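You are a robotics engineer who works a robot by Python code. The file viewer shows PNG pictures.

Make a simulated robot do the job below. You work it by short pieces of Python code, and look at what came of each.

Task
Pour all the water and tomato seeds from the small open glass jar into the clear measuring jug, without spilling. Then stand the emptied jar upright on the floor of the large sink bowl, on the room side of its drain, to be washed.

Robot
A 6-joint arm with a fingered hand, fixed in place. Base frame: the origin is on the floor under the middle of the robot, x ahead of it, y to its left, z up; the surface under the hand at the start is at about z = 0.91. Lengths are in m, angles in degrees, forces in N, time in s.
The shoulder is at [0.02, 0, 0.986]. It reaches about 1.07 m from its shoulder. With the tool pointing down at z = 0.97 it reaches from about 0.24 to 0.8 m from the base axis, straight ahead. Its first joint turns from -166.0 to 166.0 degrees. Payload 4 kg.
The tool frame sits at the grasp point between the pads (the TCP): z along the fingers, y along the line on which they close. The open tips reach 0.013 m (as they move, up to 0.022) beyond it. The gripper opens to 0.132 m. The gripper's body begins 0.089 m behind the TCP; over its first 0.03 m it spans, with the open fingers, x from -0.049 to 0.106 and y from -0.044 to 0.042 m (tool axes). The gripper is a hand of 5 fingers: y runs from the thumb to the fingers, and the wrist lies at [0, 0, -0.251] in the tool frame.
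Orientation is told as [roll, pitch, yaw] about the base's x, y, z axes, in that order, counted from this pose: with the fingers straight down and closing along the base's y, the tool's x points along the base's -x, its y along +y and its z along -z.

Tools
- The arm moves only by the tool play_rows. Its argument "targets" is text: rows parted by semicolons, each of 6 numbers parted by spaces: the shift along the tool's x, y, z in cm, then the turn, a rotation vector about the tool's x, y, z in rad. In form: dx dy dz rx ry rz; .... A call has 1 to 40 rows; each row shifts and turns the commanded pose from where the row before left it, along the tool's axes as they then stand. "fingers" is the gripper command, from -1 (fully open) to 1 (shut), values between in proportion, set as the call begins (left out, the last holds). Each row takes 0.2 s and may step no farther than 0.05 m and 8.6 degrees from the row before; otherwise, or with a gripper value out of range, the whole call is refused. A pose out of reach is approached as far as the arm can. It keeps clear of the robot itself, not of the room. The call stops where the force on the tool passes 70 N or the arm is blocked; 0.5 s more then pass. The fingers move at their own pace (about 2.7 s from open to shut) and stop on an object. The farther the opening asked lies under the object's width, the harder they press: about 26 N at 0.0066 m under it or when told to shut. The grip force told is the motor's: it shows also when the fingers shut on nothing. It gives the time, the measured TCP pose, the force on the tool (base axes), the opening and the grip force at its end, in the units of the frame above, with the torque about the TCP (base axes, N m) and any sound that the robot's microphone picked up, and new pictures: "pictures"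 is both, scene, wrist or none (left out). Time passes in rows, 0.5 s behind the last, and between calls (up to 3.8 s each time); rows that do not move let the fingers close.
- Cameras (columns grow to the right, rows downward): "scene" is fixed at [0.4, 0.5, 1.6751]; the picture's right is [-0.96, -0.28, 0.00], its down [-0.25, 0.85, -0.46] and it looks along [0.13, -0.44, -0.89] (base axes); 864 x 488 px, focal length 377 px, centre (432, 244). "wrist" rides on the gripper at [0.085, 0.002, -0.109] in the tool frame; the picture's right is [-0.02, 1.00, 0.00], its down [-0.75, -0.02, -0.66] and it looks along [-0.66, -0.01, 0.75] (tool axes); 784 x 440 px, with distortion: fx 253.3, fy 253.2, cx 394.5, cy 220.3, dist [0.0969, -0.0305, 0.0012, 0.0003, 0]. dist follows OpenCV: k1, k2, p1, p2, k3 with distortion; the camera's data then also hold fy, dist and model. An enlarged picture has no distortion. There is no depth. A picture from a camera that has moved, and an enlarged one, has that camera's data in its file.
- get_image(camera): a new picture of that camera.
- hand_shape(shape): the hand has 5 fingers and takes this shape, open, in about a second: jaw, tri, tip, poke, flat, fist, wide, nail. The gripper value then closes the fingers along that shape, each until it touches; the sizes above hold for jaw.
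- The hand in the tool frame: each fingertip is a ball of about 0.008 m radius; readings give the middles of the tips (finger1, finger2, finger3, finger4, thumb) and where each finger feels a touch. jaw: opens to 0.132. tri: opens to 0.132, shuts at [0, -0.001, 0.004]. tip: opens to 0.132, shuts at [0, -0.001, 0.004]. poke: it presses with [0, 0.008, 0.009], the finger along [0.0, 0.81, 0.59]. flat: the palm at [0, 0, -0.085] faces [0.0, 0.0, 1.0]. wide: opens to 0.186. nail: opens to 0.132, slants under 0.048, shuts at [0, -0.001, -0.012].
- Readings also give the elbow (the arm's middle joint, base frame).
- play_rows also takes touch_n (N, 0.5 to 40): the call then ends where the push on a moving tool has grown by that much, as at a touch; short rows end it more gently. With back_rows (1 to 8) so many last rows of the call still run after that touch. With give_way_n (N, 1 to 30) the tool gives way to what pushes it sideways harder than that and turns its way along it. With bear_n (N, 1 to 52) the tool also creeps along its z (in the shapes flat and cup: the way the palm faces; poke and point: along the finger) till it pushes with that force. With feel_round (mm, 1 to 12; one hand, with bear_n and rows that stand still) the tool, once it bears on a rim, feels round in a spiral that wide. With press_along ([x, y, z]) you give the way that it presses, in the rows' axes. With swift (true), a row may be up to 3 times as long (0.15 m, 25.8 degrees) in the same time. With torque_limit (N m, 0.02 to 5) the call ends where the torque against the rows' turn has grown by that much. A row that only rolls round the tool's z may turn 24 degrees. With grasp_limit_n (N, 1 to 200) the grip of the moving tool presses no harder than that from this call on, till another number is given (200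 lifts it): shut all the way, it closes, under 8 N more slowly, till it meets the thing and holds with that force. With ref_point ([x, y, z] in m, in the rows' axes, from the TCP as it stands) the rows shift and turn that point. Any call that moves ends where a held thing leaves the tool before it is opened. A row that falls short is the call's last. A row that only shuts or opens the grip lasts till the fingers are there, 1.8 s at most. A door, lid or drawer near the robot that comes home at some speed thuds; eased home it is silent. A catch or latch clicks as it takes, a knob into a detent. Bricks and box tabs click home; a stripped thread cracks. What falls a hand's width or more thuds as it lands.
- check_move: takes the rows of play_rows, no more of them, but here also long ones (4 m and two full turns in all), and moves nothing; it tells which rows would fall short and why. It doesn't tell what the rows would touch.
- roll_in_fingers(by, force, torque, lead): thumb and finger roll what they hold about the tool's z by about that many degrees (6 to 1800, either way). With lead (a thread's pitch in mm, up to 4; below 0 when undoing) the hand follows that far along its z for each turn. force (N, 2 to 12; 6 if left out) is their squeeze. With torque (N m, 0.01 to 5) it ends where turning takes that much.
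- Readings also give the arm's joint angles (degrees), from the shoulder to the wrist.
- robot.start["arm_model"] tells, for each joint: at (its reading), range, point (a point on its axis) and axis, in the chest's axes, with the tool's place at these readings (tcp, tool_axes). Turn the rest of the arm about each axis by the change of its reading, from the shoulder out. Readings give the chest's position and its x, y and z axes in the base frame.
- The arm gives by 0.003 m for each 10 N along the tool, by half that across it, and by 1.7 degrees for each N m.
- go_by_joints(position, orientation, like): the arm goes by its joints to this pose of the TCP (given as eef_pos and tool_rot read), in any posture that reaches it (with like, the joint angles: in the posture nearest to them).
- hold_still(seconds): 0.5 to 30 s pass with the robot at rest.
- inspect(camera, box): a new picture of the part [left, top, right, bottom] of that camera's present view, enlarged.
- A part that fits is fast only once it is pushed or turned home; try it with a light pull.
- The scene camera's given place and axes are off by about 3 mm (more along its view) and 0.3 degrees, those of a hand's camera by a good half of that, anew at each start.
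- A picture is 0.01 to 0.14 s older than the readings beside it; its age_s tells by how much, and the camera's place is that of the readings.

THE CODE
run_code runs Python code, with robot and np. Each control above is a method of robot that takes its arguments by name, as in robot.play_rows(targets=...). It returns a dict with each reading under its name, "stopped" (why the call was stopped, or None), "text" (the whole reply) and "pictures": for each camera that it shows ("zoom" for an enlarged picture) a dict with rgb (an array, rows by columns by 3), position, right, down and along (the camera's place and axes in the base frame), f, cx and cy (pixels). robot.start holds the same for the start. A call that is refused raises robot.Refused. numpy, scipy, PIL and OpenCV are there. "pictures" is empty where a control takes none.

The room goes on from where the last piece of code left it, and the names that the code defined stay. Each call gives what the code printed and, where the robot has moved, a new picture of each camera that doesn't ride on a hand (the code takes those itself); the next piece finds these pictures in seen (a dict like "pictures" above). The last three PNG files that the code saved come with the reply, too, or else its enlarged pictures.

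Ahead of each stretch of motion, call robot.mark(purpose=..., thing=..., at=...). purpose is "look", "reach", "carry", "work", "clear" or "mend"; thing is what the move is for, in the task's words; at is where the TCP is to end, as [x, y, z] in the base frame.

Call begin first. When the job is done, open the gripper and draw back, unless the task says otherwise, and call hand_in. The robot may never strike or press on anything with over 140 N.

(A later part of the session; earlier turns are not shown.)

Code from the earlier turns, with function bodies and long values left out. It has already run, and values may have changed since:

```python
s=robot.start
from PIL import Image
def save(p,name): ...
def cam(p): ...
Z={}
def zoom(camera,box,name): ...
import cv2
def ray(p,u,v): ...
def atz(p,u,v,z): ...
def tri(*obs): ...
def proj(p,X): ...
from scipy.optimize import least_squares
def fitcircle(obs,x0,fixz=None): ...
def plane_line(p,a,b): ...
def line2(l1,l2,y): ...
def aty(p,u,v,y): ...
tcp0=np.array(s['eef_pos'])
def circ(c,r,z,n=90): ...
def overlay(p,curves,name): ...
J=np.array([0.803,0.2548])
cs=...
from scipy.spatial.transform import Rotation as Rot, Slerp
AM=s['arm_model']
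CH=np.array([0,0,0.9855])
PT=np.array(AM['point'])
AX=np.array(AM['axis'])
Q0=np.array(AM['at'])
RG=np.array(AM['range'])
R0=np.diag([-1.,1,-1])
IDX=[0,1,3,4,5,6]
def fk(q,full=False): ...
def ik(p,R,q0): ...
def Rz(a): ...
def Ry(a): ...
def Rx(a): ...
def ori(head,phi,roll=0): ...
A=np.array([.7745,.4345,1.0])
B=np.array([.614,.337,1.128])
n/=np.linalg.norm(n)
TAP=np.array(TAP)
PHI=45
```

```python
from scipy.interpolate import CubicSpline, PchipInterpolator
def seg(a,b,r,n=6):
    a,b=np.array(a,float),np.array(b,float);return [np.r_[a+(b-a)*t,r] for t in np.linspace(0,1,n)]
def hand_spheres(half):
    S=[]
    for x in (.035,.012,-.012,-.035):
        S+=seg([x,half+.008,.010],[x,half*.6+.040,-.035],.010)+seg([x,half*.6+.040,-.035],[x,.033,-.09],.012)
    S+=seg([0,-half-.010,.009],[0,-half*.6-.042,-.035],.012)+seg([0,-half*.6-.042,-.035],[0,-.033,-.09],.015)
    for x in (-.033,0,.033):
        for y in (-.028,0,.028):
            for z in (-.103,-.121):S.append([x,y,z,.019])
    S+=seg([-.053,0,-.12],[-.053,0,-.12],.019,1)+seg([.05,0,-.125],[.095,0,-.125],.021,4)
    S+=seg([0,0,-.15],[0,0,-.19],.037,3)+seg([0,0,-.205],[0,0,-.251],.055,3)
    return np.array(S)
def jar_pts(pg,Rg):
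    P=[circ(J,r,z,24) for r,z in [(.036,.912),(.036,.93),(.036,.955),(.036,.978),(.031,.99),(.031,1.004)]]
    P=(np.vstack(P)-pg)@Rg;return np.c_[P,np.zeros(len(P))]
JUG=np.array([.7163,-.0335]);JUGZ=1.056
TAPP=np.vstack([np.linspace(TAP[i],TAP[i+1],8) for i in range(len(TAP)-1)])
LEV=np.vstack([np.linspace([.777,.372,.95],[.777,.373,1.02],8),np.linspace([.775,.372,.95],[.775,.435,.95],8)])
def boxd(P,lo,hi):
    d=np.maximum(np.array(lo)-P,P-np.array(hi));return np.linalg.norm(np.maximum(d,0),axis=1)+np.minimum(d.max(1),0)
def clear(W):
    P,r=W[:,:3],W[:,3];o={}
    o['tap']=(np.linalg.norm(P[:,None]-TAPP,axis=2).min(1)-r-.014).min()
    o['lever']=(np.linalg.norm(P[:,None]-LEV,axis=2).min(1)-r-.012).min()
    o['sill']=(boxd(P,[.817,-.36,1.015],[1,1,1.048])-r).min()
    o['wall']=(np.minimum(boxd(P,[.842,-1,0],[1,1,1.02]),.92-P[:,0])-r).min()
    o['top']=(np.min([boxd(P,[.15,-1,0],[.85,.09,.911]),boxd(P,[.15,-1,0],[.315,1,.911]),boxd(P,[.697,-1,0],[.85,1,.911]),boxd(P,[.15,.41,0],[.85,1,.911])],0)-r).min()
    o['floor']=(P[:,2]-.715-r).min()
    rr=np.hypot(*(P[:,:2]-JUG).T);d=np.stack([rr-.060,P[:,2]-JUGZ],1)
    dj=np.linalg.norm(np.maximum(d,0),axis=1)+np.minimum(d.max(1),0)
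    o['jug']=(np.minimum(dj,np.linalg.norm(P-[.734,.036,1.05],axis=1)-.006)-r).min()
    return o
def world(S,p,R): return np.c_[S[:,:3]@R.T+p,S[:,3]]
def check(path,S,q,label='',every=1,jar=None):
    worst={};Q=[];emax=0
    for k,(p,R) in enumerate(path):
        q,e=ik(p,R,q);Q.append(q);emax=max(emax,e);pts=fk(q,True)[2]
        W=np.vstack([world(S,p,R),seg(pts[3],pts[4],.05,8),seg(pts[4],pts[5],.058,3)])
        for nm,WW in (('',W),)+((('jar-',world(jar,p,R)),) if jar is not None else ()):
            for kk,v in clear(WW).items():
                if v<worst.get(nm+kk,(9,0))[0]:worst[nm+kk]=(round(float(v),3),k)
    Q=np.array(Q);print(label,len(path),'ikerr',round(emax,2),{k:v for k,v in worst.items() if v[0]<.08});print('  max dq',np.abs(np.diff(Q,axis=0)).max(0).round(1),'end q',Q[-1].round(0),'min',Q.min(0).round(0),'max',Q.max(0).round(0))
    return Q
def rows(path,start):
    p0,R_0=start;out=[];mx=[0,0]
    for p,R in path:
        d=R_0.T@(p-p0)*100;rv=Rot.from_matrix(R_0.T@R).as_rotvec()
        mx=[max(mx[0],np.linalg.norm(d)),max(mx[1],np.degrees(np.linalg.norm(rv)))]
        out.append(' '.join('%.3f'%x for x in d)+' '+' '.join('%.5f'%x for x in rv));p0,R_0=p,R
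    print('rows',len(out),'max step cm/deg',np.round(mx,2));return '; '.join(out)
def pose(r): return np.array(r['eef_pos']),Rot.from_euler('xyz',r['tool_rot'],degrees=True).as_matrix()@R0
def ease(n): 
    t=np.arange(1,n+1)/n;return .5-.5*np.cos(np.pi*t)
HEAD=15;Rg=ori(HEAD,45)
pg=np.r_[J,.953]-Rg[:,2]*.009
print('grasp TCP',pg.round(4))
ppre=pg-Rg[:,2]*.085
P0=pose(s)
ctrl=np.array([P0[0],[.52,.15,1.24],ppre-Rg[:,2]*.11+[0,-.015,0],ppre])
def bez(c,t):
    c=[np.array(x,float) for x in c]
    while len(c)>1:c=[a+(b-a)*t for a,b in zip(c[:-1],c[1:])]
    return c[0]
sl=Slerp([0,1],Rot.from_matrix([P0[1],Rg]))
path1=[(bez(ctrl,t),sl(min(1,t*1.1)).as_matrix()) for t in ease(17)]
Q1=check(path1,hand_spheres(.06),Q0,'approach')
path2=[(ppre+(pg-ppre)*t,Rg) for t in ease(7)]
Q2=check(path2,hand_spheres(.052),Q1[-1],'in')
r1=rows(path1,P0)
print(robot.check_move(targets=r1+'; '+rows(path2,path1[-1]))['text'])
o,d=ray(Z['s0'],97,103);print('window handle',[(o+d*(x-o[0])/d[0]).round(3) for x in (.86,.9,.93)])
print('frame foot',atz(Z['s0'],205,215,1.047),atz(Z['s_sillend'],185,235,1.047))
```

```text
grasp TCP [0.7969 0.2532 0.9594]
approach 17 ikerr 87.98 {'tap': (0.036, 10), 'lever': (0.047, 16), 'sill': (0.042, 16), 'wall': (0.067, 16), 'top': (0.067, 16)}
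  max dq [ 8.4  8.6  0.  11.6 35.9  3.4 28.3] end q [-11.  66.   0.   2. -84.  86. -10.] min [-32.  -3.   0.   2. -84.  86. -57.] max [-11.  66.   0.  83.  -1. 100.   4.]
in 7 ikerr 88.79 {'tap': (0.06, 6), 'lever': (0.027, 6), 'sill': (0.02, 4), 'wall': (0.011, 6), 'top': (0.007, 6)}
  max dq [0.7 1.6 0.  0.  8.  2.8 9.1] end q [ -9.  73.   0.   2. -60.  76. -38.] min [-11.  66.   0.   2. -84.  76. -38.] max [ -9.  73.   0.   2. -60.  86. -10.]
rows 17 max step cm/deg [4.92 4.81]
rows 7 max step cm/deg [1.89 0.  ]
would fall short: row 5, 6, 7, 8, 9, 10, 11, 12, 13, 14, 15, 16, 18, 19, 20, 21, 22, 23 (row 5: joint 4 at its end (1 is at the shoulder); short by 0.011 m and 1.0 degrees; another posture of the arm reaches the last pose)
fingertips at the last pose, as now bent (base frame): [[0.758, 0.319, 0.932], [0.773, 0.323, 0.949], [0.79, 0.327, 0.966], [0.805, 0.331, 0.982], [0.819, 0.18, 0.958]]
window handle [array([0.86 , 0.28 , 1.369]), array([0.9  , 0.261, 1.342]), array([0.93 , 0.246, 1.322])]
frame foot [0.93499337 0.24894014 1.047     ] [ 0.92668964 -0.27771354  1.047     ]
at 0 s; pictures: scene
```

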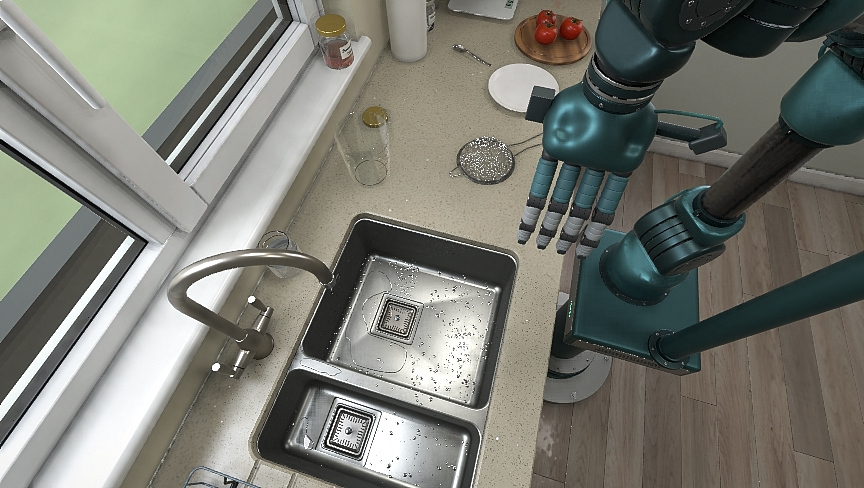

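```python
qpre,e=ik(ppre,Rg,[-18,35,0,85,0,10,-90]);print(qpre.round(1),e)
qb,e=ik(ppre-Rg[:,2]*.07+[0,-.02,0],Rg,qpre);print(qb.round(1))
qa=Q0+np.array([14,8,0,2,0,-32,-14.]);qa[4]=0
cq=[Q0,qa,qb,qpre]
off=P0[0]-fk(Q0)[0];print('model offset',off)
def jpath(cq,n):
    ts=np.linspace(0,1,300);PP=[fk(bez(cq,t)) for t in ts]
    L=np.r_[0,np.cumsum([np.hypot(np.linalg.norm(b[0]-a[0]),.25*Rot.from_matrix(a[1].T@b[1]).magnitude()) for a,b in zip(PP[:-1],PP[1:])])]
    tt=np.interp(ease(n)*L[-1],L,ts);return [fk(bez(cq,t)) for t in tt],tt
path1,tt=jpath(cq,20)
path1=[(p+off*(1-t),R) for (p,R),t in zip(path1,tt)]
Q1=check(path1,hand_spheres(.06),Q0,'approach')
Q2=check(path2,hand_spheres(.052),Q1[-1],'in')
print(np.c_[np.array([p for p,R in path1]).round(3),Q1.round(0)])
r1=rows(path1,P0)
print(robot.check_move(targets=r1+'; '+rows(path2,path1[-1]))['text'])
```

```text
[-19.8  29.6   0.   93.9   3.5  11.5 -87.3] 2.0410333371793921e-13
[-18.   20.6   0.  100.6   2.2  13.8 -88.4]
model offset [ 0.0003  0.0004 -0.0004]
approach 20 ikerr 0.0 {'tap': (0.031, 11), 'lever': (0.047, 19), 'sill': (0.042, 19), 'wall': (0.067, 19), 'top': (0.067, 19)}
  max dq [2.1 2.6 0.  1.4 3.9 7.5 5. ] end q [-20.  30.   0.  94.   3.  12. -87.] min [-32.  -3.   0.  83.  -4.  12. -87.] max [-19.  30.   0.  96.   3. 100. -58.]
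in 7 ikerr 0.0 {'tap': (0.059, 6), 'lever': (0.027, 6), 'sill': (0.02, 4), 'wall': (0.011, 6), 'top': (0.007, 6)}
  max dq [0.1 2.3 0.  2.  0.1 0.4 0. ] end q [-19.  40.   0.  85.   3.  10. -87.] min [-20.  30.   0.  85.   3.  10. -87.] max [-19.  40.   0.  94.   3.  11. -87.]
[[  0.329   0.193   1.292 -32.     -3.      0.     83.     -0.    100.
  -58.   ]
 [  0.338   0.194   1.289 -31.     -2.      0.     83.     -0.     98.
  -58.   ]
 [  0.352   0.196   1.284 -30.     -2.      0.     83.     -0.     96.
  -59.   ]
 [  0.372   0.197   1.277 -29.     -1.      0.     83.     -0.     93.
  -61.   ]
 [  0.396   0.199   1.268 -27.      0.      0.     84.     -4.     88.
  -60.   ]
 [  0.424   0.201   1.257 -27.      1.      0.     85.      0.     83.
  -65.   ]
 [  0.455   0.203   1.243 -25.      3.      0.     85.      0.     78.
  -67.   ]
 [  0.488   0.205   1.227 -24.      5.      0.     87.      0.     71.
  -69.   ]
 [  0.522   0.206   1.209 -23.      7.      0.     88.      1.     65.
  -71.   ]
 [  0.556   0.208   1.189 -21.      9.      0.     89.      1.     57.
  -74.   ]
 [  0.589   0.209   1.168 -21.     11.      0.     91.      1.     50.
  -76.   ]
 [  0.62    0.21    1.145 -20.     14.      0.     92.      1.     42.
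  -79.   ]
 [  0.647   0.212   1.122 -19.     16.      0.     93.      2.     35.
  -81.   ]
 [  0.672   0.214   1.099 -19.     19.      0.     94.      2.     28.
  -83.   ]
 [  0.692   0.218   1.077 -19.     22.      0.     95.      2.     22.
  -85.   ]
 [  0.709   0.222   1.058 -19.     24.      0.     96.      3.     17.
  -86.   ]
 [  0.722   0.227   1.041 -19.     26.      0.     95.      3.     14.
  -87.   ]
 [  0.731   0.232   1.029 -20.     28.      0.     95.      3.     12.
  -87.   ]
 [  0.737   0.236   1.022 -20.     29.      0.     94.      3.     12.
  -87.   ]
 [  0.739   0.238   1.019 -20.     30.      0.     94.      3.     12.
  -87.   ]]
rows 20 max step cm/deg [3.95 4.06]
rows 7 max step cm/deg [1.89 0.  ]
every row is in reach
fingertips at the last pose, as now bent (base frame): [[0.757, 0.319, 0.933], [0.773, 0.323, 0.949], [0.79, 0.327, 0.966], [0.805, 0.331, 0.982], [0.819, 0.18, 0.959]]
at 0 s; pictures: scene
```

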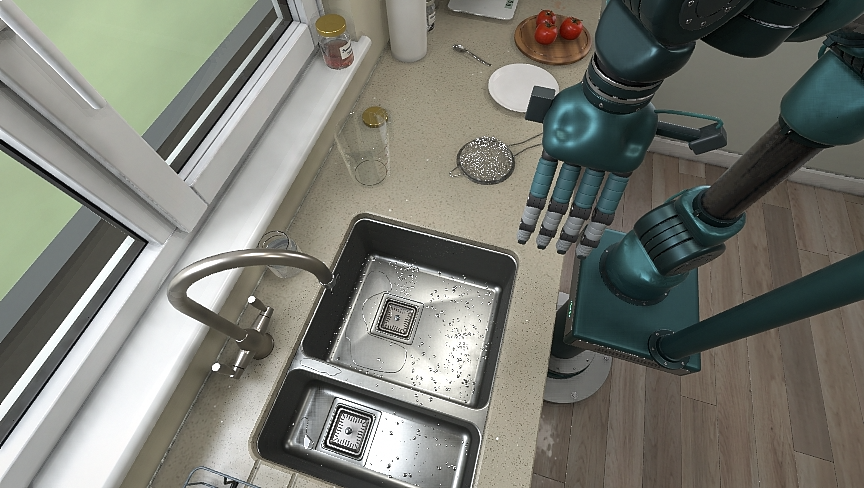

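```python
qb,e=ik(ppre-Rg[:,2]*.07+[0,-.04,0],Rg,qpre)
qa=Q0+np.array([16,8,0,2,0,-32,-16.]);qa[4]=0
path1,tt=jpath([Q0,qa,qb,qpre],19)
path1=[(p+off*(1-t),R) for (p,R),t in zip(path1,tt)]
Q1=check(path1,hand_spheres(.06),Q0,'approach');r1=rows(path1,P0)
HS=hand_spheres(.036);JP=jar_pts(pg,Rg)
u_t=Rg.T@[0,0,1.];m_t=Rg.T@(np.r_[J,1.004]-pg)
def tilt(R):return np.degrees(np.arccos(np.clip((R@u_t)[2],-1,1)))
def lip(R):
    u=R@u_t;g=np.array([0,0,-1.]);w=g-u*(g@u);w/=np.linalg.norm(w);h=np.r_[u[:2],0];h/=np.linalg.norm(h)
    return R@m_t+.030*w,h
def pour_pose(R,back,h):
    l,d=lip(R);return np.r_[JUG,JUGZ+h]-back*d-l,R
for phi,ro in [(42,40),(38,70),(36,90),(36,105),(38,120),(42,140),(48,160),(58,175),(70,180),(82,180),(93,180)]:
    R=ori(0,phi,ro);l,d=lip(R);out=[]
    for back in (.03,.02,.01,0):
        for h in np.arange(0.005,.12,.0025):
            p,_=pour_pose(R,back,h)
            if min(clear(world(HS,p,R))['jug'],clear(world(JP,p,R))['jug'])>.012:break
        out.append(round(float(h),3))
    W=world(HS,*pour_pose(R,.02,.03));L=np.r_[JUG,JUGZ+.03]-.02*d
    st=np.array([L+d*v*t+[0,0,-4.9*t*t] for v in (0,.3) for t in np.linspace(0,.12,10)])
    print(phi,ro,'tilt',round(tilt(R)),'az',round(np.degrees(np.arctan2(d[1],d[0]))),'min lip h',out,'hand-stream',round((np.linalg.norm(W[:,None,:3]-st,axis=2).min(1)-W[:,3]).min(),3))
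```

```text
approach 19 ikerr 0.0 {'tap': (0.045, 12), 'lever': (0.047, 18), 'sill': (0.042, 18), 'wall': (0.067, 18), 'top': (0.067, 18)}
  max dq [1.8 2.8 0.  1.6 0.5 8.1 2.7] end q [-20.  30.   0.  94.   3.  12. -87.] min [-32.  -3.   0.  83.  -0.  12. -88.] max [-18.  30.   0.  96.   3. 100. -58.]
rows 19 max step cm/deg [4.19 4.32]
42 40 tilt 27 az -99 min lip h [0.097, 0.097, 0.097, 0.097] hand-stream 0.009
38 70 tilt 45 az -110 min lip h [0.067, 0.08, 0.082, 0.082] hand-stream 0.029
36 90 tilt 55 az -120 min lip h [0.055, 0.055, 0.057, 0.065] hand-stream 0.039
36 105 tilt 62 az -130 min lip h [0.045, 0.047, 0.047, 0.052] hand-stream 0.046
38 120 tilt 70 az -139 min lip h [0.03, 0.037, 0.037, 0.04] hand-stream 0.05
42 140 tilt 81 az -153 min lip h [0.022, 0.025, 0.027, 0.027] hand-stream 0.053
48 160 tilt 91 az -166 min lip h [0.017, 0.017, 0.017, 0.017] hand-stream 0.048
58 175 tilt 103 az -176 min lip h [0.015, 0.015, 0.015, 0.015] hand-stream 0.044
70 180 tilt 115 az -180 min lip h [0.015, 0.015, 0.015, 0.015] hand-stream 0.042
82 180 tilt 127 az -180 min lip h [0.015, 0.015, 0.015, 0.015] hand-stream 0.042
93 180 tilt 138 az -180 min lip h [0.022, 0.015, 0.015, 0.015] hand-stream 0.042
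at 0 s; pictures: none, as the robot has not moved
```

```python
ck=robot.check_move(targets=r1);print(ck['text'])
assert 'every row is in reach' in ck['text']
robot.mark(purpose='reach',thing='small open glass jar',at=pg.round(3).tolist())
r=robot.play_rows(targets=r1,fingers=-0.6,pictures='both');print(r['text'])
CUR=path1[-1]
print('err',pose(r)[0]-CUR[0],np.degrees(Rot.from_matrix(pose(r)[1]@CUR[1].T).as_rotvec()))
Z['w1']=r['pictures']['wrist'];save(Z['w1'],'w1.png')
overlay(Z['w1'],cs,'o1.png')
```

```text
every row is in reach
fingertips at the last pose, as now bent (base frame): [[0.7, 0.303, 0.992], [0.715, 0.307, 1.009], [0.732, 0.311, 1.026], [0.748, 0.315, 1.042], [0.761, 0.164, 1.018]]
clock: 4.2
eef_pos: [0.7402, 0.2373, 1.0217]
tool_rot: [0.0, -45.0, 14.7]
force: [0.1, 0.1, 0.4]
torque: [-0.02, 0.03, -0.01]
opening: 0.1055
gripper_force: 0.1
shape: jaw
fingertips: [[0.035, 0.061, 0.0051], [0.012, 0.0609, 0.0067], [-0.0115, 0.0614, 0.0064], [-0.0342, 0.0614, 0.0061], [0.0001, -0.0633, 0.0029]]
joint angles: [-19.8, 29.4, 0.0, 93.8, 3.5, 11.8, -87.2]
elbow: [0.2636, 0.0864, 1.3611]
joints allow a turn about the tool's z of: [260.0, -80.0]
chest position: [0.0001, -0.0007, 0.9865]
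chest axes: [[1.0, 0.0, 0.0], [0.0, 1.0, 0.0], [0.0, 0.0, 1.0]]
err [ 0.00140319 -0.00029681  0.00223196] [ 2.08078652e-14  2.14018994e-14 -3.00000000e-01]
at 4 s; pictures: scene, w1.png, o1.png
```

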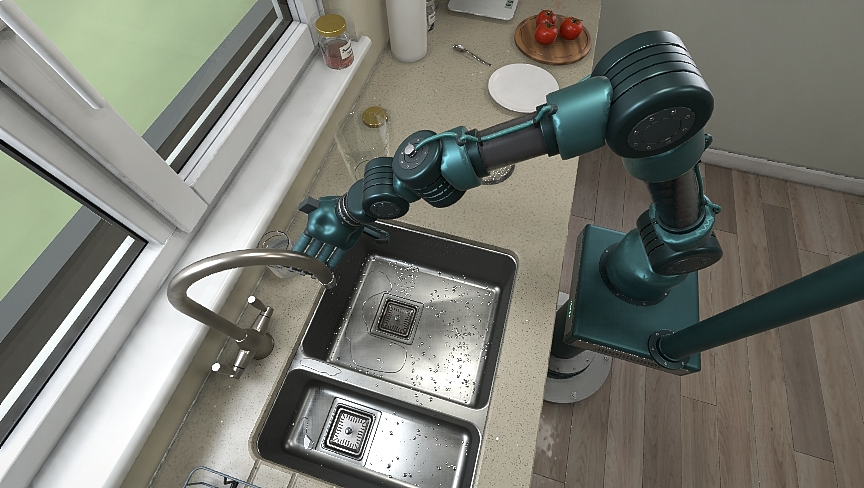

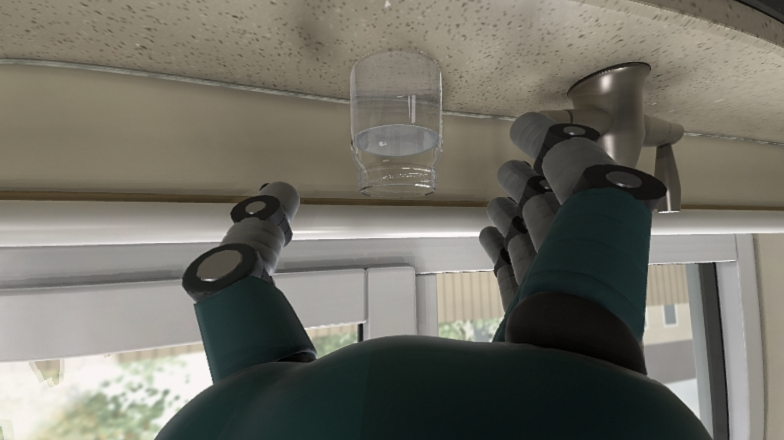

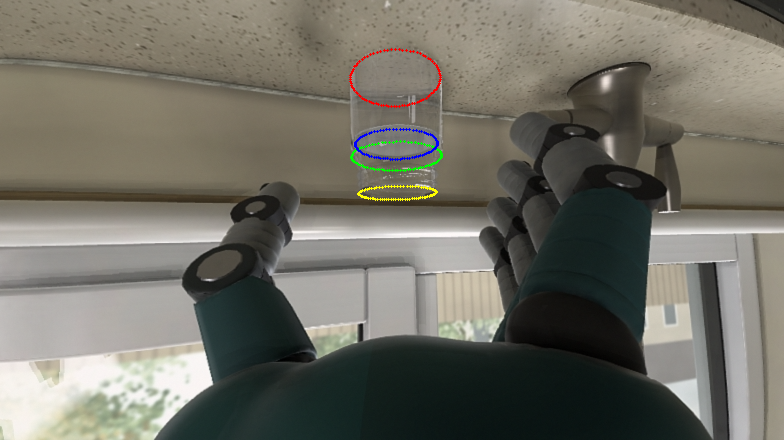

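```python
p=zoom('wrist',[320,35,475,215],'w_jar4')
overlay(p,cs,'o1.png')
r0=robot.get_image(camera='wrist');print(r0['text'][:300])
```

```text
w_jar4 (443, 784, 3) {'position': array([0.6059, 0.203 , 1.0394]), 'right': array([-0.2423,  0.97  ,  0.0172]), 'down': array([ 6.900e-02, -4.000e-04,  9.976e-01]), 'along': array([ 0.9678,  0.2429, -0.0669]), 'f': 648.0, 'cx': 384.5, 'cy': 456.7, 'age_s': 0.042}
taken
at 4 s; pictures: w_jar4.png, o1.png
```

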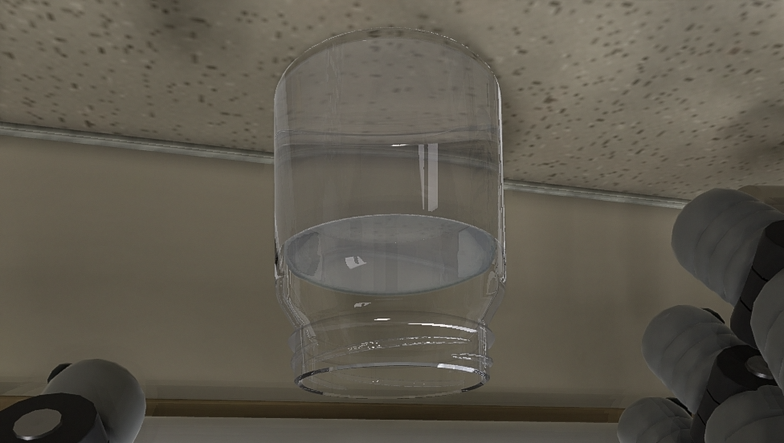

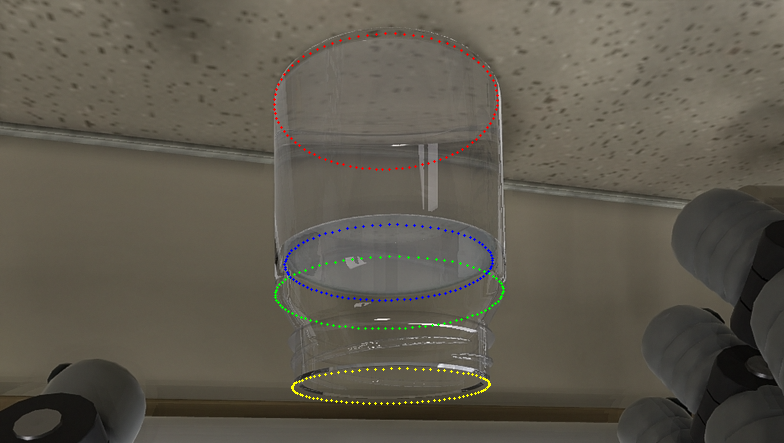

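```python
J=np.array([.803,.2552])
pg=np.r_[J,.953]-Rg[:,2]*.003
Pm=pose(r)
sl=Slerp([0,1],Rot.from_matrix([Pm[1],Rg]))
path2=[(Pm[0]+(pg-Pm[0])*t,sl(t).as_matrix()) for t in ease(8)]
Q2=check(path2,hand_spheres(.053)+[0,0,.004*-1,0],np.array(r['joint angles']),'in')
r=robot.play_rows(targets=rows(path2,Pm),pictures='wrist');print(r['text'])
save(r['pictures']['wrist'],'w2.png')
e=pose(r)[0]-pg;print('err',e)
if r['stopped'] is None and np.linalg.norm(e)<.004 and np.linalg.norm(r['force'])<3:
    r=robot.play_rows(targets='0 0 0 0 0 0; 0 0 0 0 0 0',fingers=1,pictures='wrist');print(r['text'])
    Z['w3']=r['pictures']['wrist'];save(Z['w3'],'w3.png')
```

```text
in 8 ikerr 0.0 {'tap': (0.058, 7), 'lever': (0.026, 7), 'sill': (0.019, 4), 'wall': (0.009, 7), 'top': (0.005, 7)}
  max dq [0.1 2.1 0.  1.9 0.1 0.4 0.1] end q [-19.  41.   0.  84.   3.  10. -87.] min [-20.  30.   0.  84.   3.  10. -87.] max [-19.  41.   0.  93.   4.  12. -87.]
rows 8 max step cm/deg [1.76 0.06]
clock: 6.2
eef_pos: [0.8003, 0.2533, 0.9532]
tool_rot: [0.1, -44.9, 15.2]
force: [-0.3, -0.6, 0.5]
torque: [0.02, 0.0, 0.02]
opening: 0.1055
gripper_force: 0.1
shape: jaw
fingertips: [[0.035, 0.061, 0.0051], [0.012, 0.0609, 0.0067], [-0.0115, 0.0614, 0.0064], [-0.0342, 0.0614, 0.0061], [0.0001, -0.0633, 0.0029]]
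joint angles: [-19.2, 40.7, 0.0, 84.3, 2.7, 10.1, -87.7]
elbow: [0.327, 0.1072, 1.3038]
joints allow a turn about the tool's z of: [260.0, -80.0]
chest position: [0.0001, -0.0007, 0.9865]
chest axes: [[1.0, 0.0, 0.0], [0.0, 1.0, 0.0], [0.0, 0.0, 1.0]]
err [-0.00065096 -0.00135096 -0.00192132]
clock: 8.9
eef_pos: [0.8002, 0.253, 0.9533]
tool_rot: [0.1, -44.9, 15.1]
force: [-0.4, -0.4, 0.1]
mean force: [-0.07, 0.38, 0.02]
torque: [0.0, 0.03, -0.05]
opening: 0.0635
gripper_force: 25.9
shape: jaw
fingertips: [[0.0343, 0.031, 0.0045], [0.0116, 0.0399, 0.0045], [-0.0119, 0.0419, 0.0054], [-0.0351, 0.0374, 0.0059], [0.0005, -0.0438, 0.0033]]
touch: [[0.0318, 0.027, 0.0081], [0.0103, 0.0342, 0.0061], [-0.0112, 0.0358, 0.005], [-0.0316, 0.032, 0.0031], [-0.0011, -0.0365, 0.0038]]
joint angles: [-19.1, 40.7, 0.0, 84.3, 2.7, 10.1, -87.7]
elbow: [0.327, 0.1072, 1.3038]
joints allow a turn about the tool's z of: [260.0, -80.0]
chest position: [0.0001, -0.0007, 0.9865]
chest axes: [[1.0, 0.0, 0.0], [0.0, 1.0, 0.0], [0.0, 0.0, 1.0]]
at 9 s; pictures: scene, w2.png, w3.png
```

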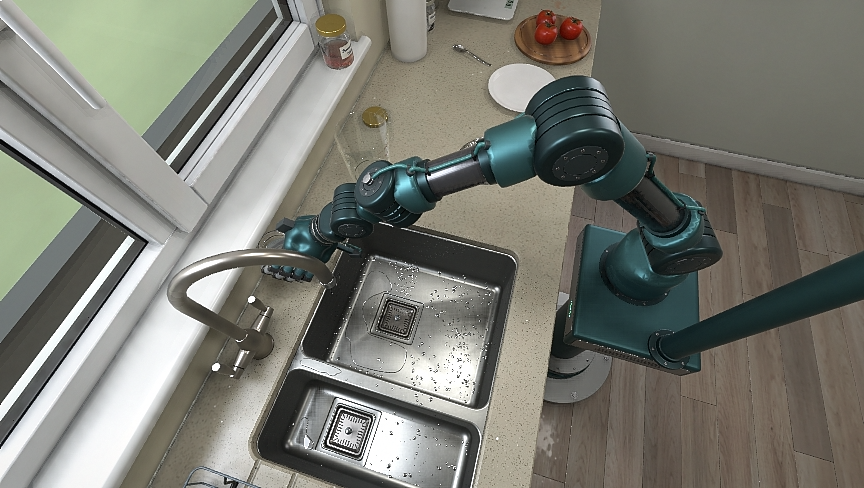

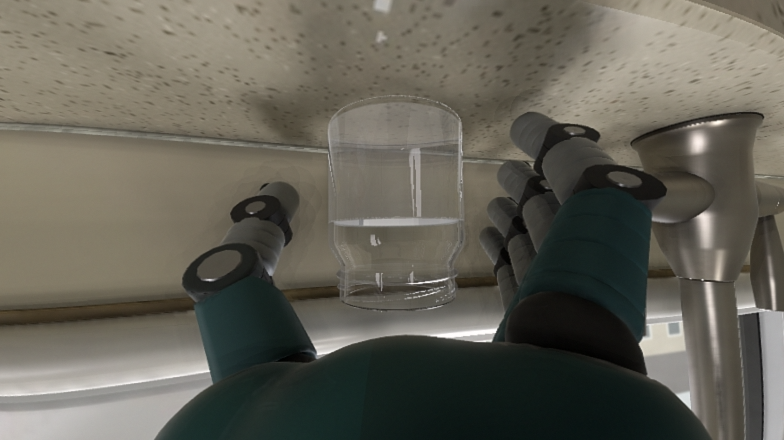

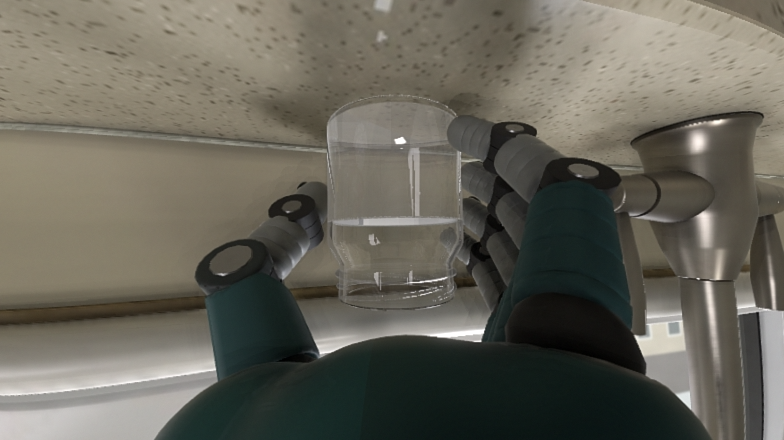

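```python
Pg=pose(r);pgm,Rgm=Pg;qg=np.array(r['joint angles'])
Jc=J+[0.0001,-0.0005]
def jar_pts2(pg,Rg):
    P=[circ(Jc,rr,z,24) for rr,z in [(.0365,.911),(.0365,.93),(.0365,.955),(.0365,.974),(.032,.99),(.031,1.003)]]
    P=(np.vstack(P)-pg)@Rg;return np.c_[P,np.zeros(len(P))]
JP=jar_pts2(pgm,Rgm);HS=hand_spheres(.035)+[0,0,-.004,0]
u_t=Rgm.T@[0,0,1.];m_t=Rgm.T@(np.r_[Jc,1.003]-pgm);b_t=Rgm.T@(np.r_[Jc,.9105]-pgm)
KF=np.array([(40,55,.030,.090),(38,70,.023,.076),(36.5,90,.021,.058),(36.5,105,.020,.049),(38,120,.018,.040),(42,140,.015,.031),(48,160,.012,.025),(58,175,.008,.022),(70,180,.004,.021),(82,180,.001,.021),(93,180,-.002,.021)])
KT=np.array([tilt(ori(0,a,b)) for a,b,_,_ in KF]);print(KT.round(1))
PK=PchipInterpolator(KT,KF)
def pp(T):
    a,b,back,h=PK(T);return pour_pose(ori(0,a,b),back,h)
Ppre=pp(KT[0]);print('prepour',Ppre[0].round(3))
# carry
cc=[pgm,pgm+[-.003,0,.012],pgm+[-.05,-.01,-.002],pgm+[-.075,-.02,-.002],[.725,.21,1.09],[.735,.14,1.165],Ppre[0]+[.004,.05,.012],Ppre[0]]
ts=np.linspace(0,1,400);C=np.array([bez(cc,t) for t in ts]);L=np.r_[0,np.cumsum(np.linalg.norm(np.diff(C,axis=0),axis=1))];print('len',L[-1])
N=24;tau=np.arange(1,N+1)/N;sj=10*tau**3-15*tau**4+6*tau**5;sj=.5*sj+.5*ease(N)
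def sm(x):x=np.clip(x,0,1);return x*x*(3-2*x)
carry=[]
for f in sj:
    p=bez(cc,np.interp(f*L[-1],L,ts));w=sm((f-.45)/.55)
    Rk=ori(15*(1-sm((f-.1)/.9)),45-5*w,55*w)
    carry.append((p,Rk))
print(np.array([np.r_[p,tilt(R)] for p,R in carry]).round(3))
Qc=check(carry[3:],HS,qg,'carry',jar=JP)
PP=np.array([pgm]+[p for p,R in carry]);print('max acc',np.abs(np.diff(PP,2,axis=0)).max(0)/.04)
Tt=PchipInterpolator([0,.3,1.2,5.4,7.3,7.8],[KT[0],KT[0]+2,51,94,133,KT[-1]])
pourp=[pp(float(Tt(t))) for t in np.arange(1,40)*.2]
Qp=check(pourp,HS,Qc[-1],'pour',jar=JP)
rc=rows(carry,Pg);rp=rows(pourp,carry[-1])
print(robot.check_move(targets=rc)['text'])
```

```text
[ 36.5  45.   55.2  62.5  70.   80.5  91.1 102.8 114.9 126.9 137.9]
prepour [0.734 0.049 1.124]
len 0.3270265702592244
[[ 0.8    0.253  0.954  0.123]
 [ 0.798  0.253  0.956  0.123]
 [ 0.793  0.252  0.957  0.123]
 [ 0.785  0.25   0.959  0.123]
 [ 0.776  0.247  0.961  0.123]
 [ 0.765  0.242  0.967  0.123]
 [ 0.755  0.236  0.978  0.123]
 [ 0.747  0.228  0.993  0.123]
 [ 0.741  0.219  1.01   0.123]
 [ 0.737  0.21   1.029  0.123]
 [ 0.735  0.198  1.049  0.123]
 [ 0.733  0.186  1.069  0.833]
 [ 0.733  0.172  1.088  4.782]
 [ 0.733  0.157  1.105 10.7  ]
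 [ 0.733  0.14   1.119 17.275]
 [ 0.734  0.122  1.128 23.424]
 [ 0.735  0.105  1.133 28.457]
 [ 0.735  0.089  1.133 32.107]
 [ 0.735  0.076  1.131 34.439]
 [ 0.735  0.065  1.129 35.722]
 [ 0.734  0.058  1.127 36.3  ]
 [ 0.734  0.053  1.125 36.493]
 [ 0.734  0.05   1.125 36.531]
 [ 0.734  0.049  1.124 36.533]]
carry 21 ikerr 0.0 {'tap': (0.061, 0), 'lever': (0.042, 0), 'sill': (0.027, 0), 'wall': (0.029, 0), 'top': (0.009, 0), 'jug': (0.029, 20), 'jar-lever': (0.073, 0), 'jar-sill': (0.006, 0), 'jar-wall': (0.017, 0), 'jar-top': (0.005, 0), 'jar-jug': (0.014, 20)}
  max dq [1.6 2.  0.  2.3 1.  3.5 9.4] end q [ -6.  21.   0.  88.   4.  31. -33.] min [-19.  21.   0.  86.   3.   7. -87.] max [ -6.  39.   0.  95.   8.  32. -33.]
max acc [0.07203192 0.07223117 0.12638694]
pour 39 ikerr 0.0 {'sill': (0.057, 22), 'jug': (0.013, 11), 'jar-sill': (0.017, 17), 'jar-wall': (0.054, 17), 'jar-jug': (0.011, 2)}
  max dq [0.5 1.  0.  4.  1.2 8.2 5.8] end q [  6.  23.   0. 122. -12. -57.  81.] min [ -6.  19.   0.  79. -12. -57. -31.] max [  6.  27.   0. 122.   4.  37.  87.]
rows 24 max step cm/deg [ 2.34 10.82]
rows 39 max step cm/deg [0.63 5.92]
every row is in reach
fingertips at the last pose, as now bent (base frame): [[0.741, 0.097, 1.125], [0.756, 0.083, 1.138], [0.767, 0.064, 1.148], [0.774, 0.043, 1.153], [0.707, 0.025, 1.099]]
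at 9 s; pictures: scene
```

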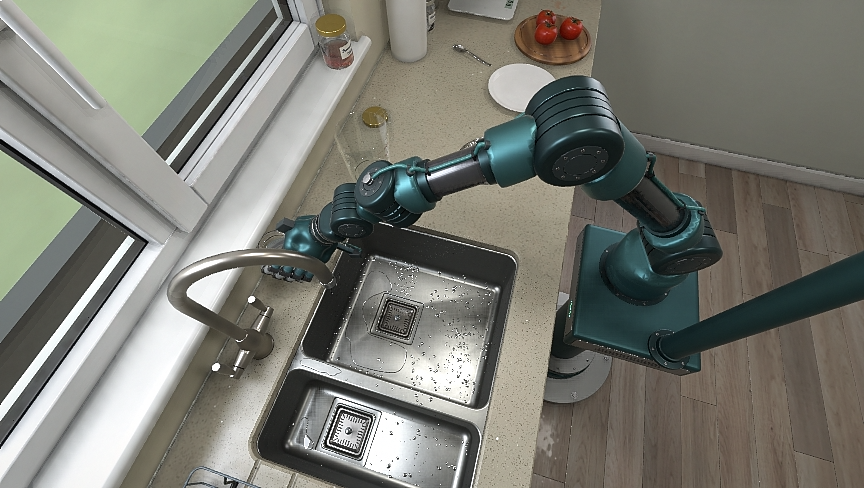

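```python
im=Z['w3']['rgb'].astype(float).mean(2)
for u in (120,170):
    print(u,[(v,int(im[v,u-2:u+3].mean())) for v in range(298,345,3)])
for v in (305,312,320,326):
    o,d=ray(Z['w3'],150,v);print(v,[round(float((o+d*(x-o[0])/d[0])[2]),4) for x in (.842,.83)])
cc=[pgm,pgm+[-.003,0,.009],pgm+[-.05,-.01,-.002],pgm+[-.075,-.02,-.004],[.725,.21,1.09],[.735,.14,1.17],Ppre[0]+[.004,.05,.016],Ppre[0]]
C=np.array([bez(cc,t) for t in ts]);L=np.r_[0,np.cumsum(np.linalg.norm(np.diff(C,axis=0),axis=1))]
carry=[]
for k,f in enumerate(sj):
    p=bez(cc,np.interp(f*L[-1],L,ts));w=sm((k-10)/13)
    carry.append((p,ori(15*(1-sm((f-.1)/.9)),45-5*w,55*w)))
print(np.array([np.r_[p,tilt(R)] for p,R in carry[:7]]).round(4))
Qc=check(carry[3:],HS,qg,'carry',jar=JP)
rc=rows(carry,Pg)
print(robot.check_move(targets=rc)['text'])
```

```text
120 [(298, 76), (301, 70), (304, 57), (307, 59), (310, 52), (313, 42), (316, 36), (319, 77), (322, 90), (325, 100), (328, 103), (331, 105), (334, 106), (337, 109), (340, 114), (343, 118)]
170 [(298, 55), (301, 52), (304, 49), (307, 42), (310, 39), (313, 68), (316, 82), (319, 91), (322, 98), (325, 102), (328, 105), (331, 106), (334, 108), (337, 113), (340, 117), (343, 122)]
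305 [1.0045, 1.0022]
312 [1.0081, 1.0056]
320 [1.0123, 1.0095]
326 [1.0154, 1.0123]
[[0.7998 0.253  0.954  0.1225]
 [0.7974 0.2526 0.9554 0.1225]
 [0.7924 0.2515 0.9565 0.1225]
 [0.7847 0.2496 0.9576 0.1225]
 [0.7748 0.2464 0.9603 0.1225]
 [0.7639 0.2416 0.9667 0.1225]
 [0.7541 0.2353 0.9779 0.1225]]
carry 21 ikerr 0.0 {'tap': (0.062, 0), 'lever': (0.042, 0), 'sill': (0.028, 0), 'wall': (0.03, 0), 'top': (0.008, 0), 'jug': (0.029, 20), 'jar-lever': (0.073, 0), 'jar-sill': (0.008, 0), 'jar-wall': (0.018, 0), 'jar-top': (0.004, 0), 'jar-jug': (0.014, 20)}
  max dq [1.6 2.  0.  2.2 1.  2.9 6. ] end q [ -6.  21.   0.  88.   4.  31. -33.] min [-19.  21.   0.  87.   3.   7. -87.] max [ -6.  39.   0.  95.   8.  31. -33.]
rows 24 max step cm/deg [2.36 6.95]
every row is in reach
fingertips at the last pose, as now bent (base frame): [[0.74, 0.097, 1.125], [0.756, 0.083, 1.138], [0.767, 0.064, 1.148], [0.774, 0.042, 1.153], [0.707, 0.025, 1.099]]
at 9 s; pictures: scene
```

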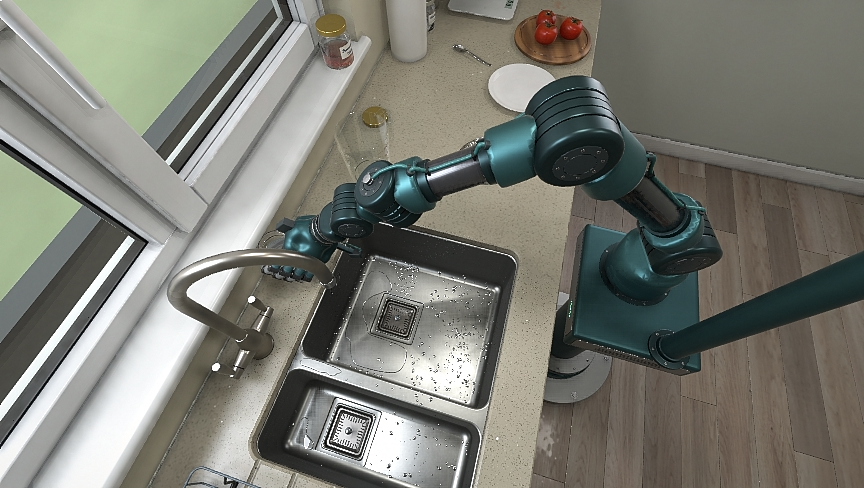

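```python
robot.mark(purpose='carry',thing='small open glass jar to the measuring jug',at=Ppre[0].round(3).tolist())
r=robot.play_rows(targets=rc,pictures='wrist');print(r['text'])
print('err',pose(r)[0]-carry[-1][0],np.degrees(Rot.from_matrix(pose(r)[1]@carry[-1][1].T).as_rotvec()))
Z['w4']=r['pictures']['wrist'];save(Z['w4'],'w4.png')
def jar_curves(P):
    W=world(JP,*P)[:,:3];return [(W[:24],(255,0,0)),(W[72:96],(0,255,0)),(W[-24:],(255,255,0))]
jugc=[(circ(JUG,.0587,JUGZ),(255,0,255)),(circ(JUG,.0403,.913),(0,255,255))]
overlay(Z['w4'],jar_curves(pose(r))+jugc,'o1.png')
p=zoom('scene',[300,70,440,200],'s_pre');overlay(p,jar_curves(pose(r))+jugc,'o2.png')
```

```text
clock: 14.2
eef_pos: [0.7312, 0.05, 1.125]
tool_rot: [34.9, -21.7, -61.8]
force: [0.4, -0.2, -3.5]
torque: [0.0, 0.01, 0.02]
opening: 0.0606
gripper_force: 25.8
shape: jaw
fingertips: [[0.0351, 0.0296, 0.005], [0.0116, 0.0399, 0.0045], [-0.0119, 0.0419, 0.0054], [-0.0352, 0.0361, 0.0051], [0.0006, -0.0429, 0.0027]]
touch: [[0.0308, 0.0259, 0.0116], [0.0114, 0.0336, 0.0059], [-0.0111, 0.0361, 0.0049], [-0.0321, 0.0312, 0.0028], [-0.0009, -0.0356, 0.004]]
joint angles: [-5.8, 21.0, 0.0, 88.2, 4.2, 30.4, -32.8]
elbow: [0.221, 0.022, 1.3962]
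joints allow a turn about the tool's z of: [200.0, -140.0]
chest position: [0.0001, -0.0007, 0.9865]
chest axes: [[1.0, 0.0, 0.0], [0.0, 1.0, 0.0], [0.0, 0.0, 1.0]]
err [-0.0023644   0.00093232  0.00063283] [ 0.116973   -0.35624876  0.13802439]
s_pre (488, 864, 3) {'position': array([0.4   , 0.5   , 1.6751]), 'right': array([-0.9605, -0.2781,  0.    ]), 'down': array([-0.2468,  0.8525, -0.4607]), 'along': array([ 0.1281, -0.4425, -0.8875]), 'f': 1414.6, 'cx': 664.7, 'cy': 653.2, 'age_s': 0.083}
at 15 s; pictures: scene, o1.png, s_pre.png, o2.png
```

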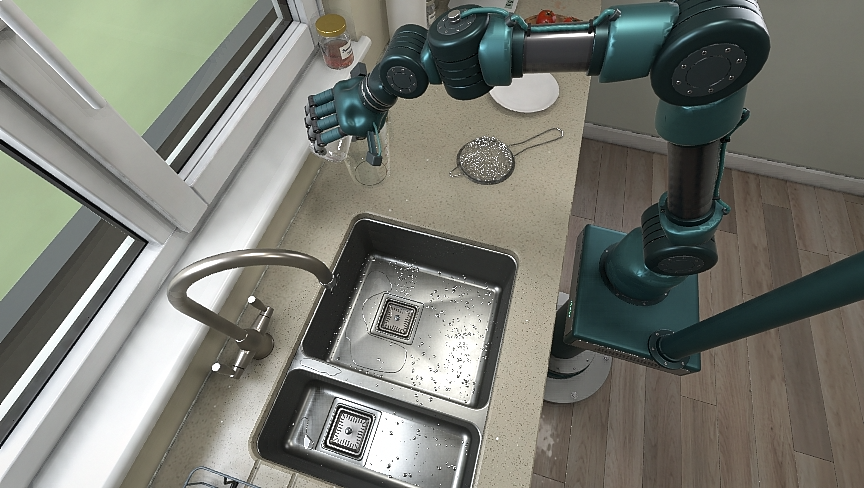

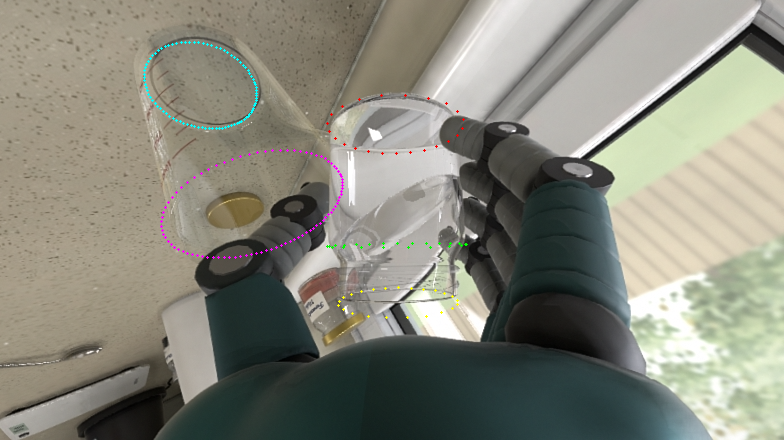

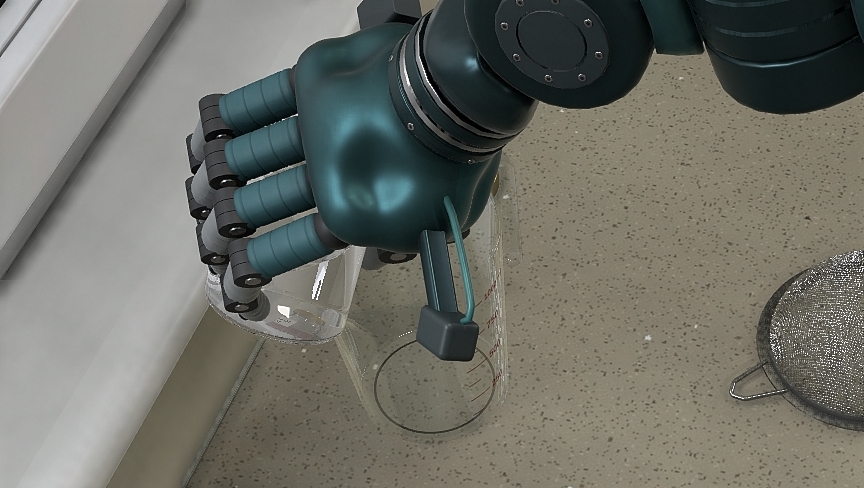

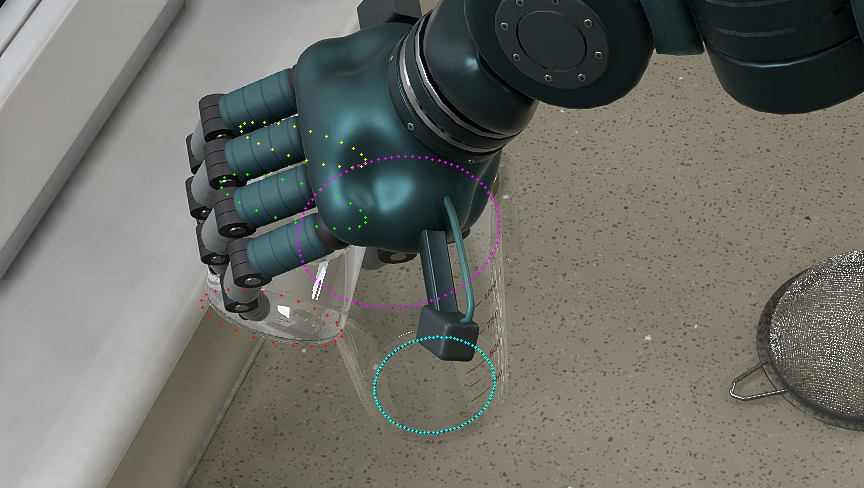

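```python
p=zoom('wrist',[290,80,510,320],'w_inhand')
overlay(p,jar_curves(pose(r))+jugc,'o1.png')
a_=Z['w3']['rgb'][80:320,290:510];b_=Z['w4']['rgb'][80:320,290:510]
Image.fromarray(np.hstack([a_,b_])).resize((1320,720),Image.BICUBIC).save('cmp.png')
```

```text
w_inhand (443, 784, 3) {'position': array([0.6252, 0.1202, 1.1767]), 'right': array([0.6313, 0.5587, 0.5378]), 'down': array([-0.1067, -0.6243,  0.7738]), 'along': array([ 0.7682, -0.5459, -0.3345]), 'f': 477.4, 'cx': 382.1, 'cy': 258.2, 'age_s': 0.02}
at 15 s; pictures: w_inhand.png, o1.png, cmp.png
```

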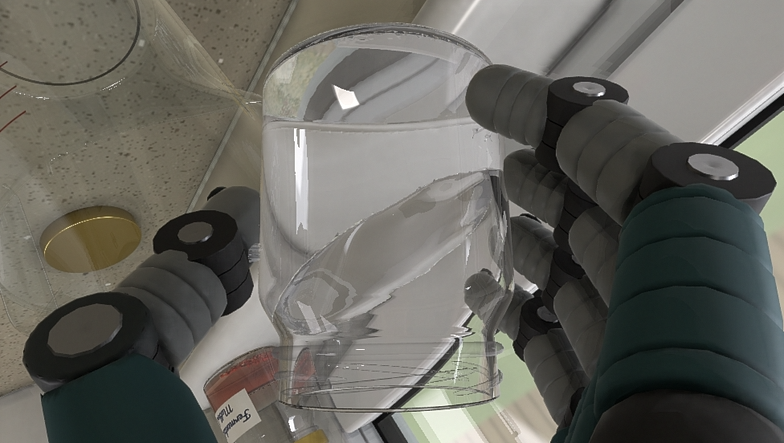

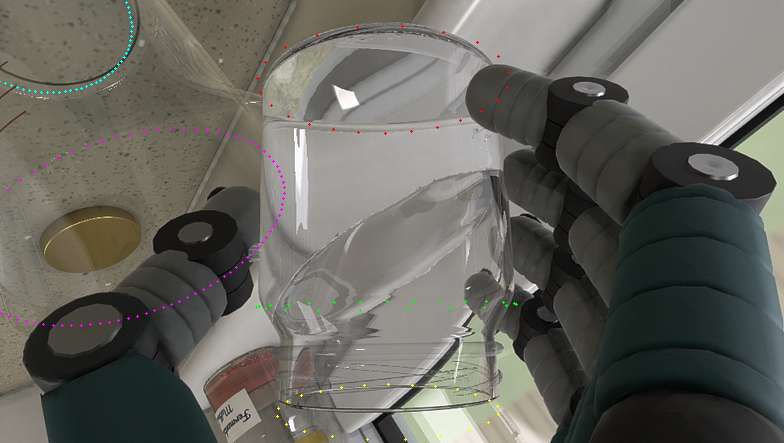

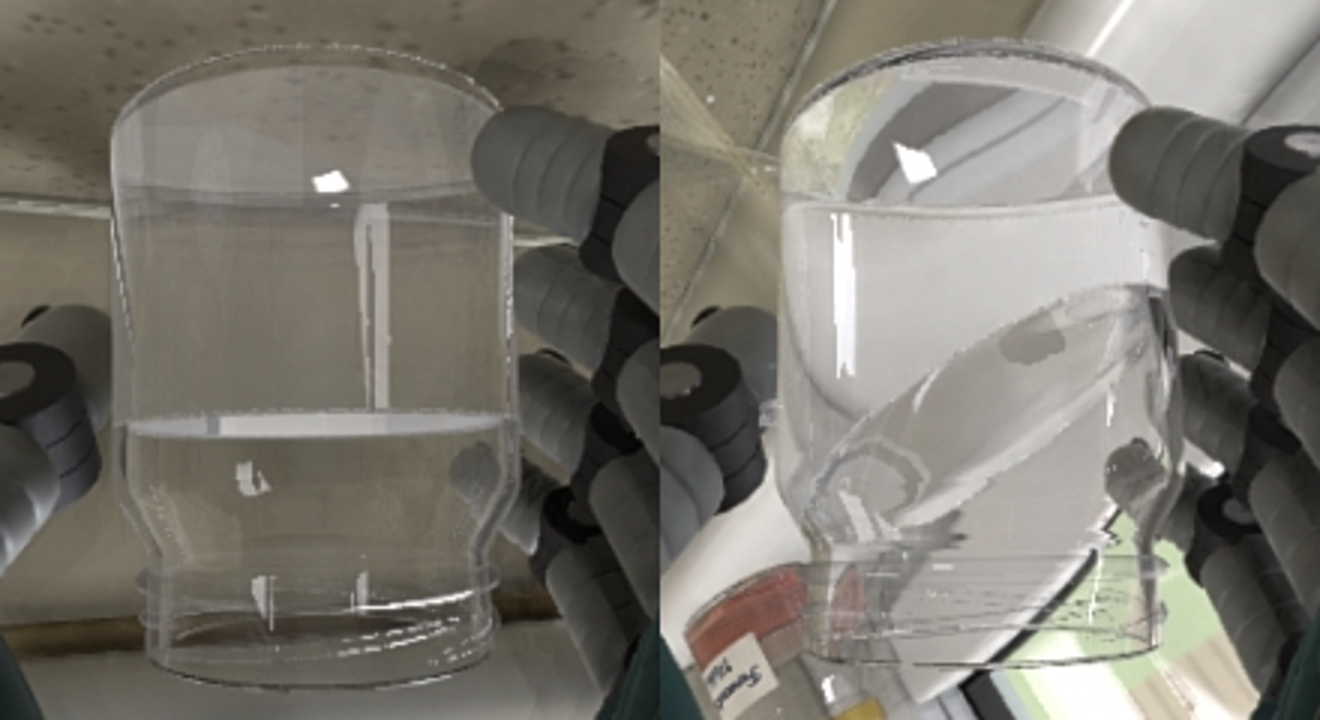

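```python
p1=zoom('wrist',[325,245,475,320],'w_mouth')
p2=zoom('wrist',[320,85,480,175],'w_base')
p3=zoom('scene',[298,115,362,170],'s_base')
```

```text
w_mouth (443, 784, 3) {'position': array([0.6252, 0.1202, 1.1767]), 'right': array([0.6313, 0.5587, 0.5378]), 'down': array([-0.1067, -0.6243,  0.7738]), 'along': array([ 0.7682, -0.5459, -0.3345]), 'f': 1336.3, 'cx': 363.8, 'cy': -102.0, 'age_s': 0.02}
w_base (443, 784, 3) {'position': array([0.6252, 0.1202, 1.1767]), 'right': array([0.6313, 0.5587, 0.5378]), 'down': array([-0.1067, -0.6243,  0.7738]), 'along': array([ 0.7682, -0.5459, -0.3345]), 'f': 1255.3, 'cx': 365.5, 'cy': 660.8, 'age_s': 0.02}
s_base (488, 864, 3) {'position': array([0.4   , 0.5   , 1.6751]), 'right': array([-0.9605, -0.2781,  0.    ]), 'down': array([-0.2468,  0.8525, -0.4607]), 'along': array([ 0.1281, -0.4425, -0.8875]), 'f': 3343.5, 'cx': 1337.0, 'cy': 1144.6, 'age_s': 0.083}
at 15 s; pictures: w_mouth.png, w_base.png, s_base.png
```

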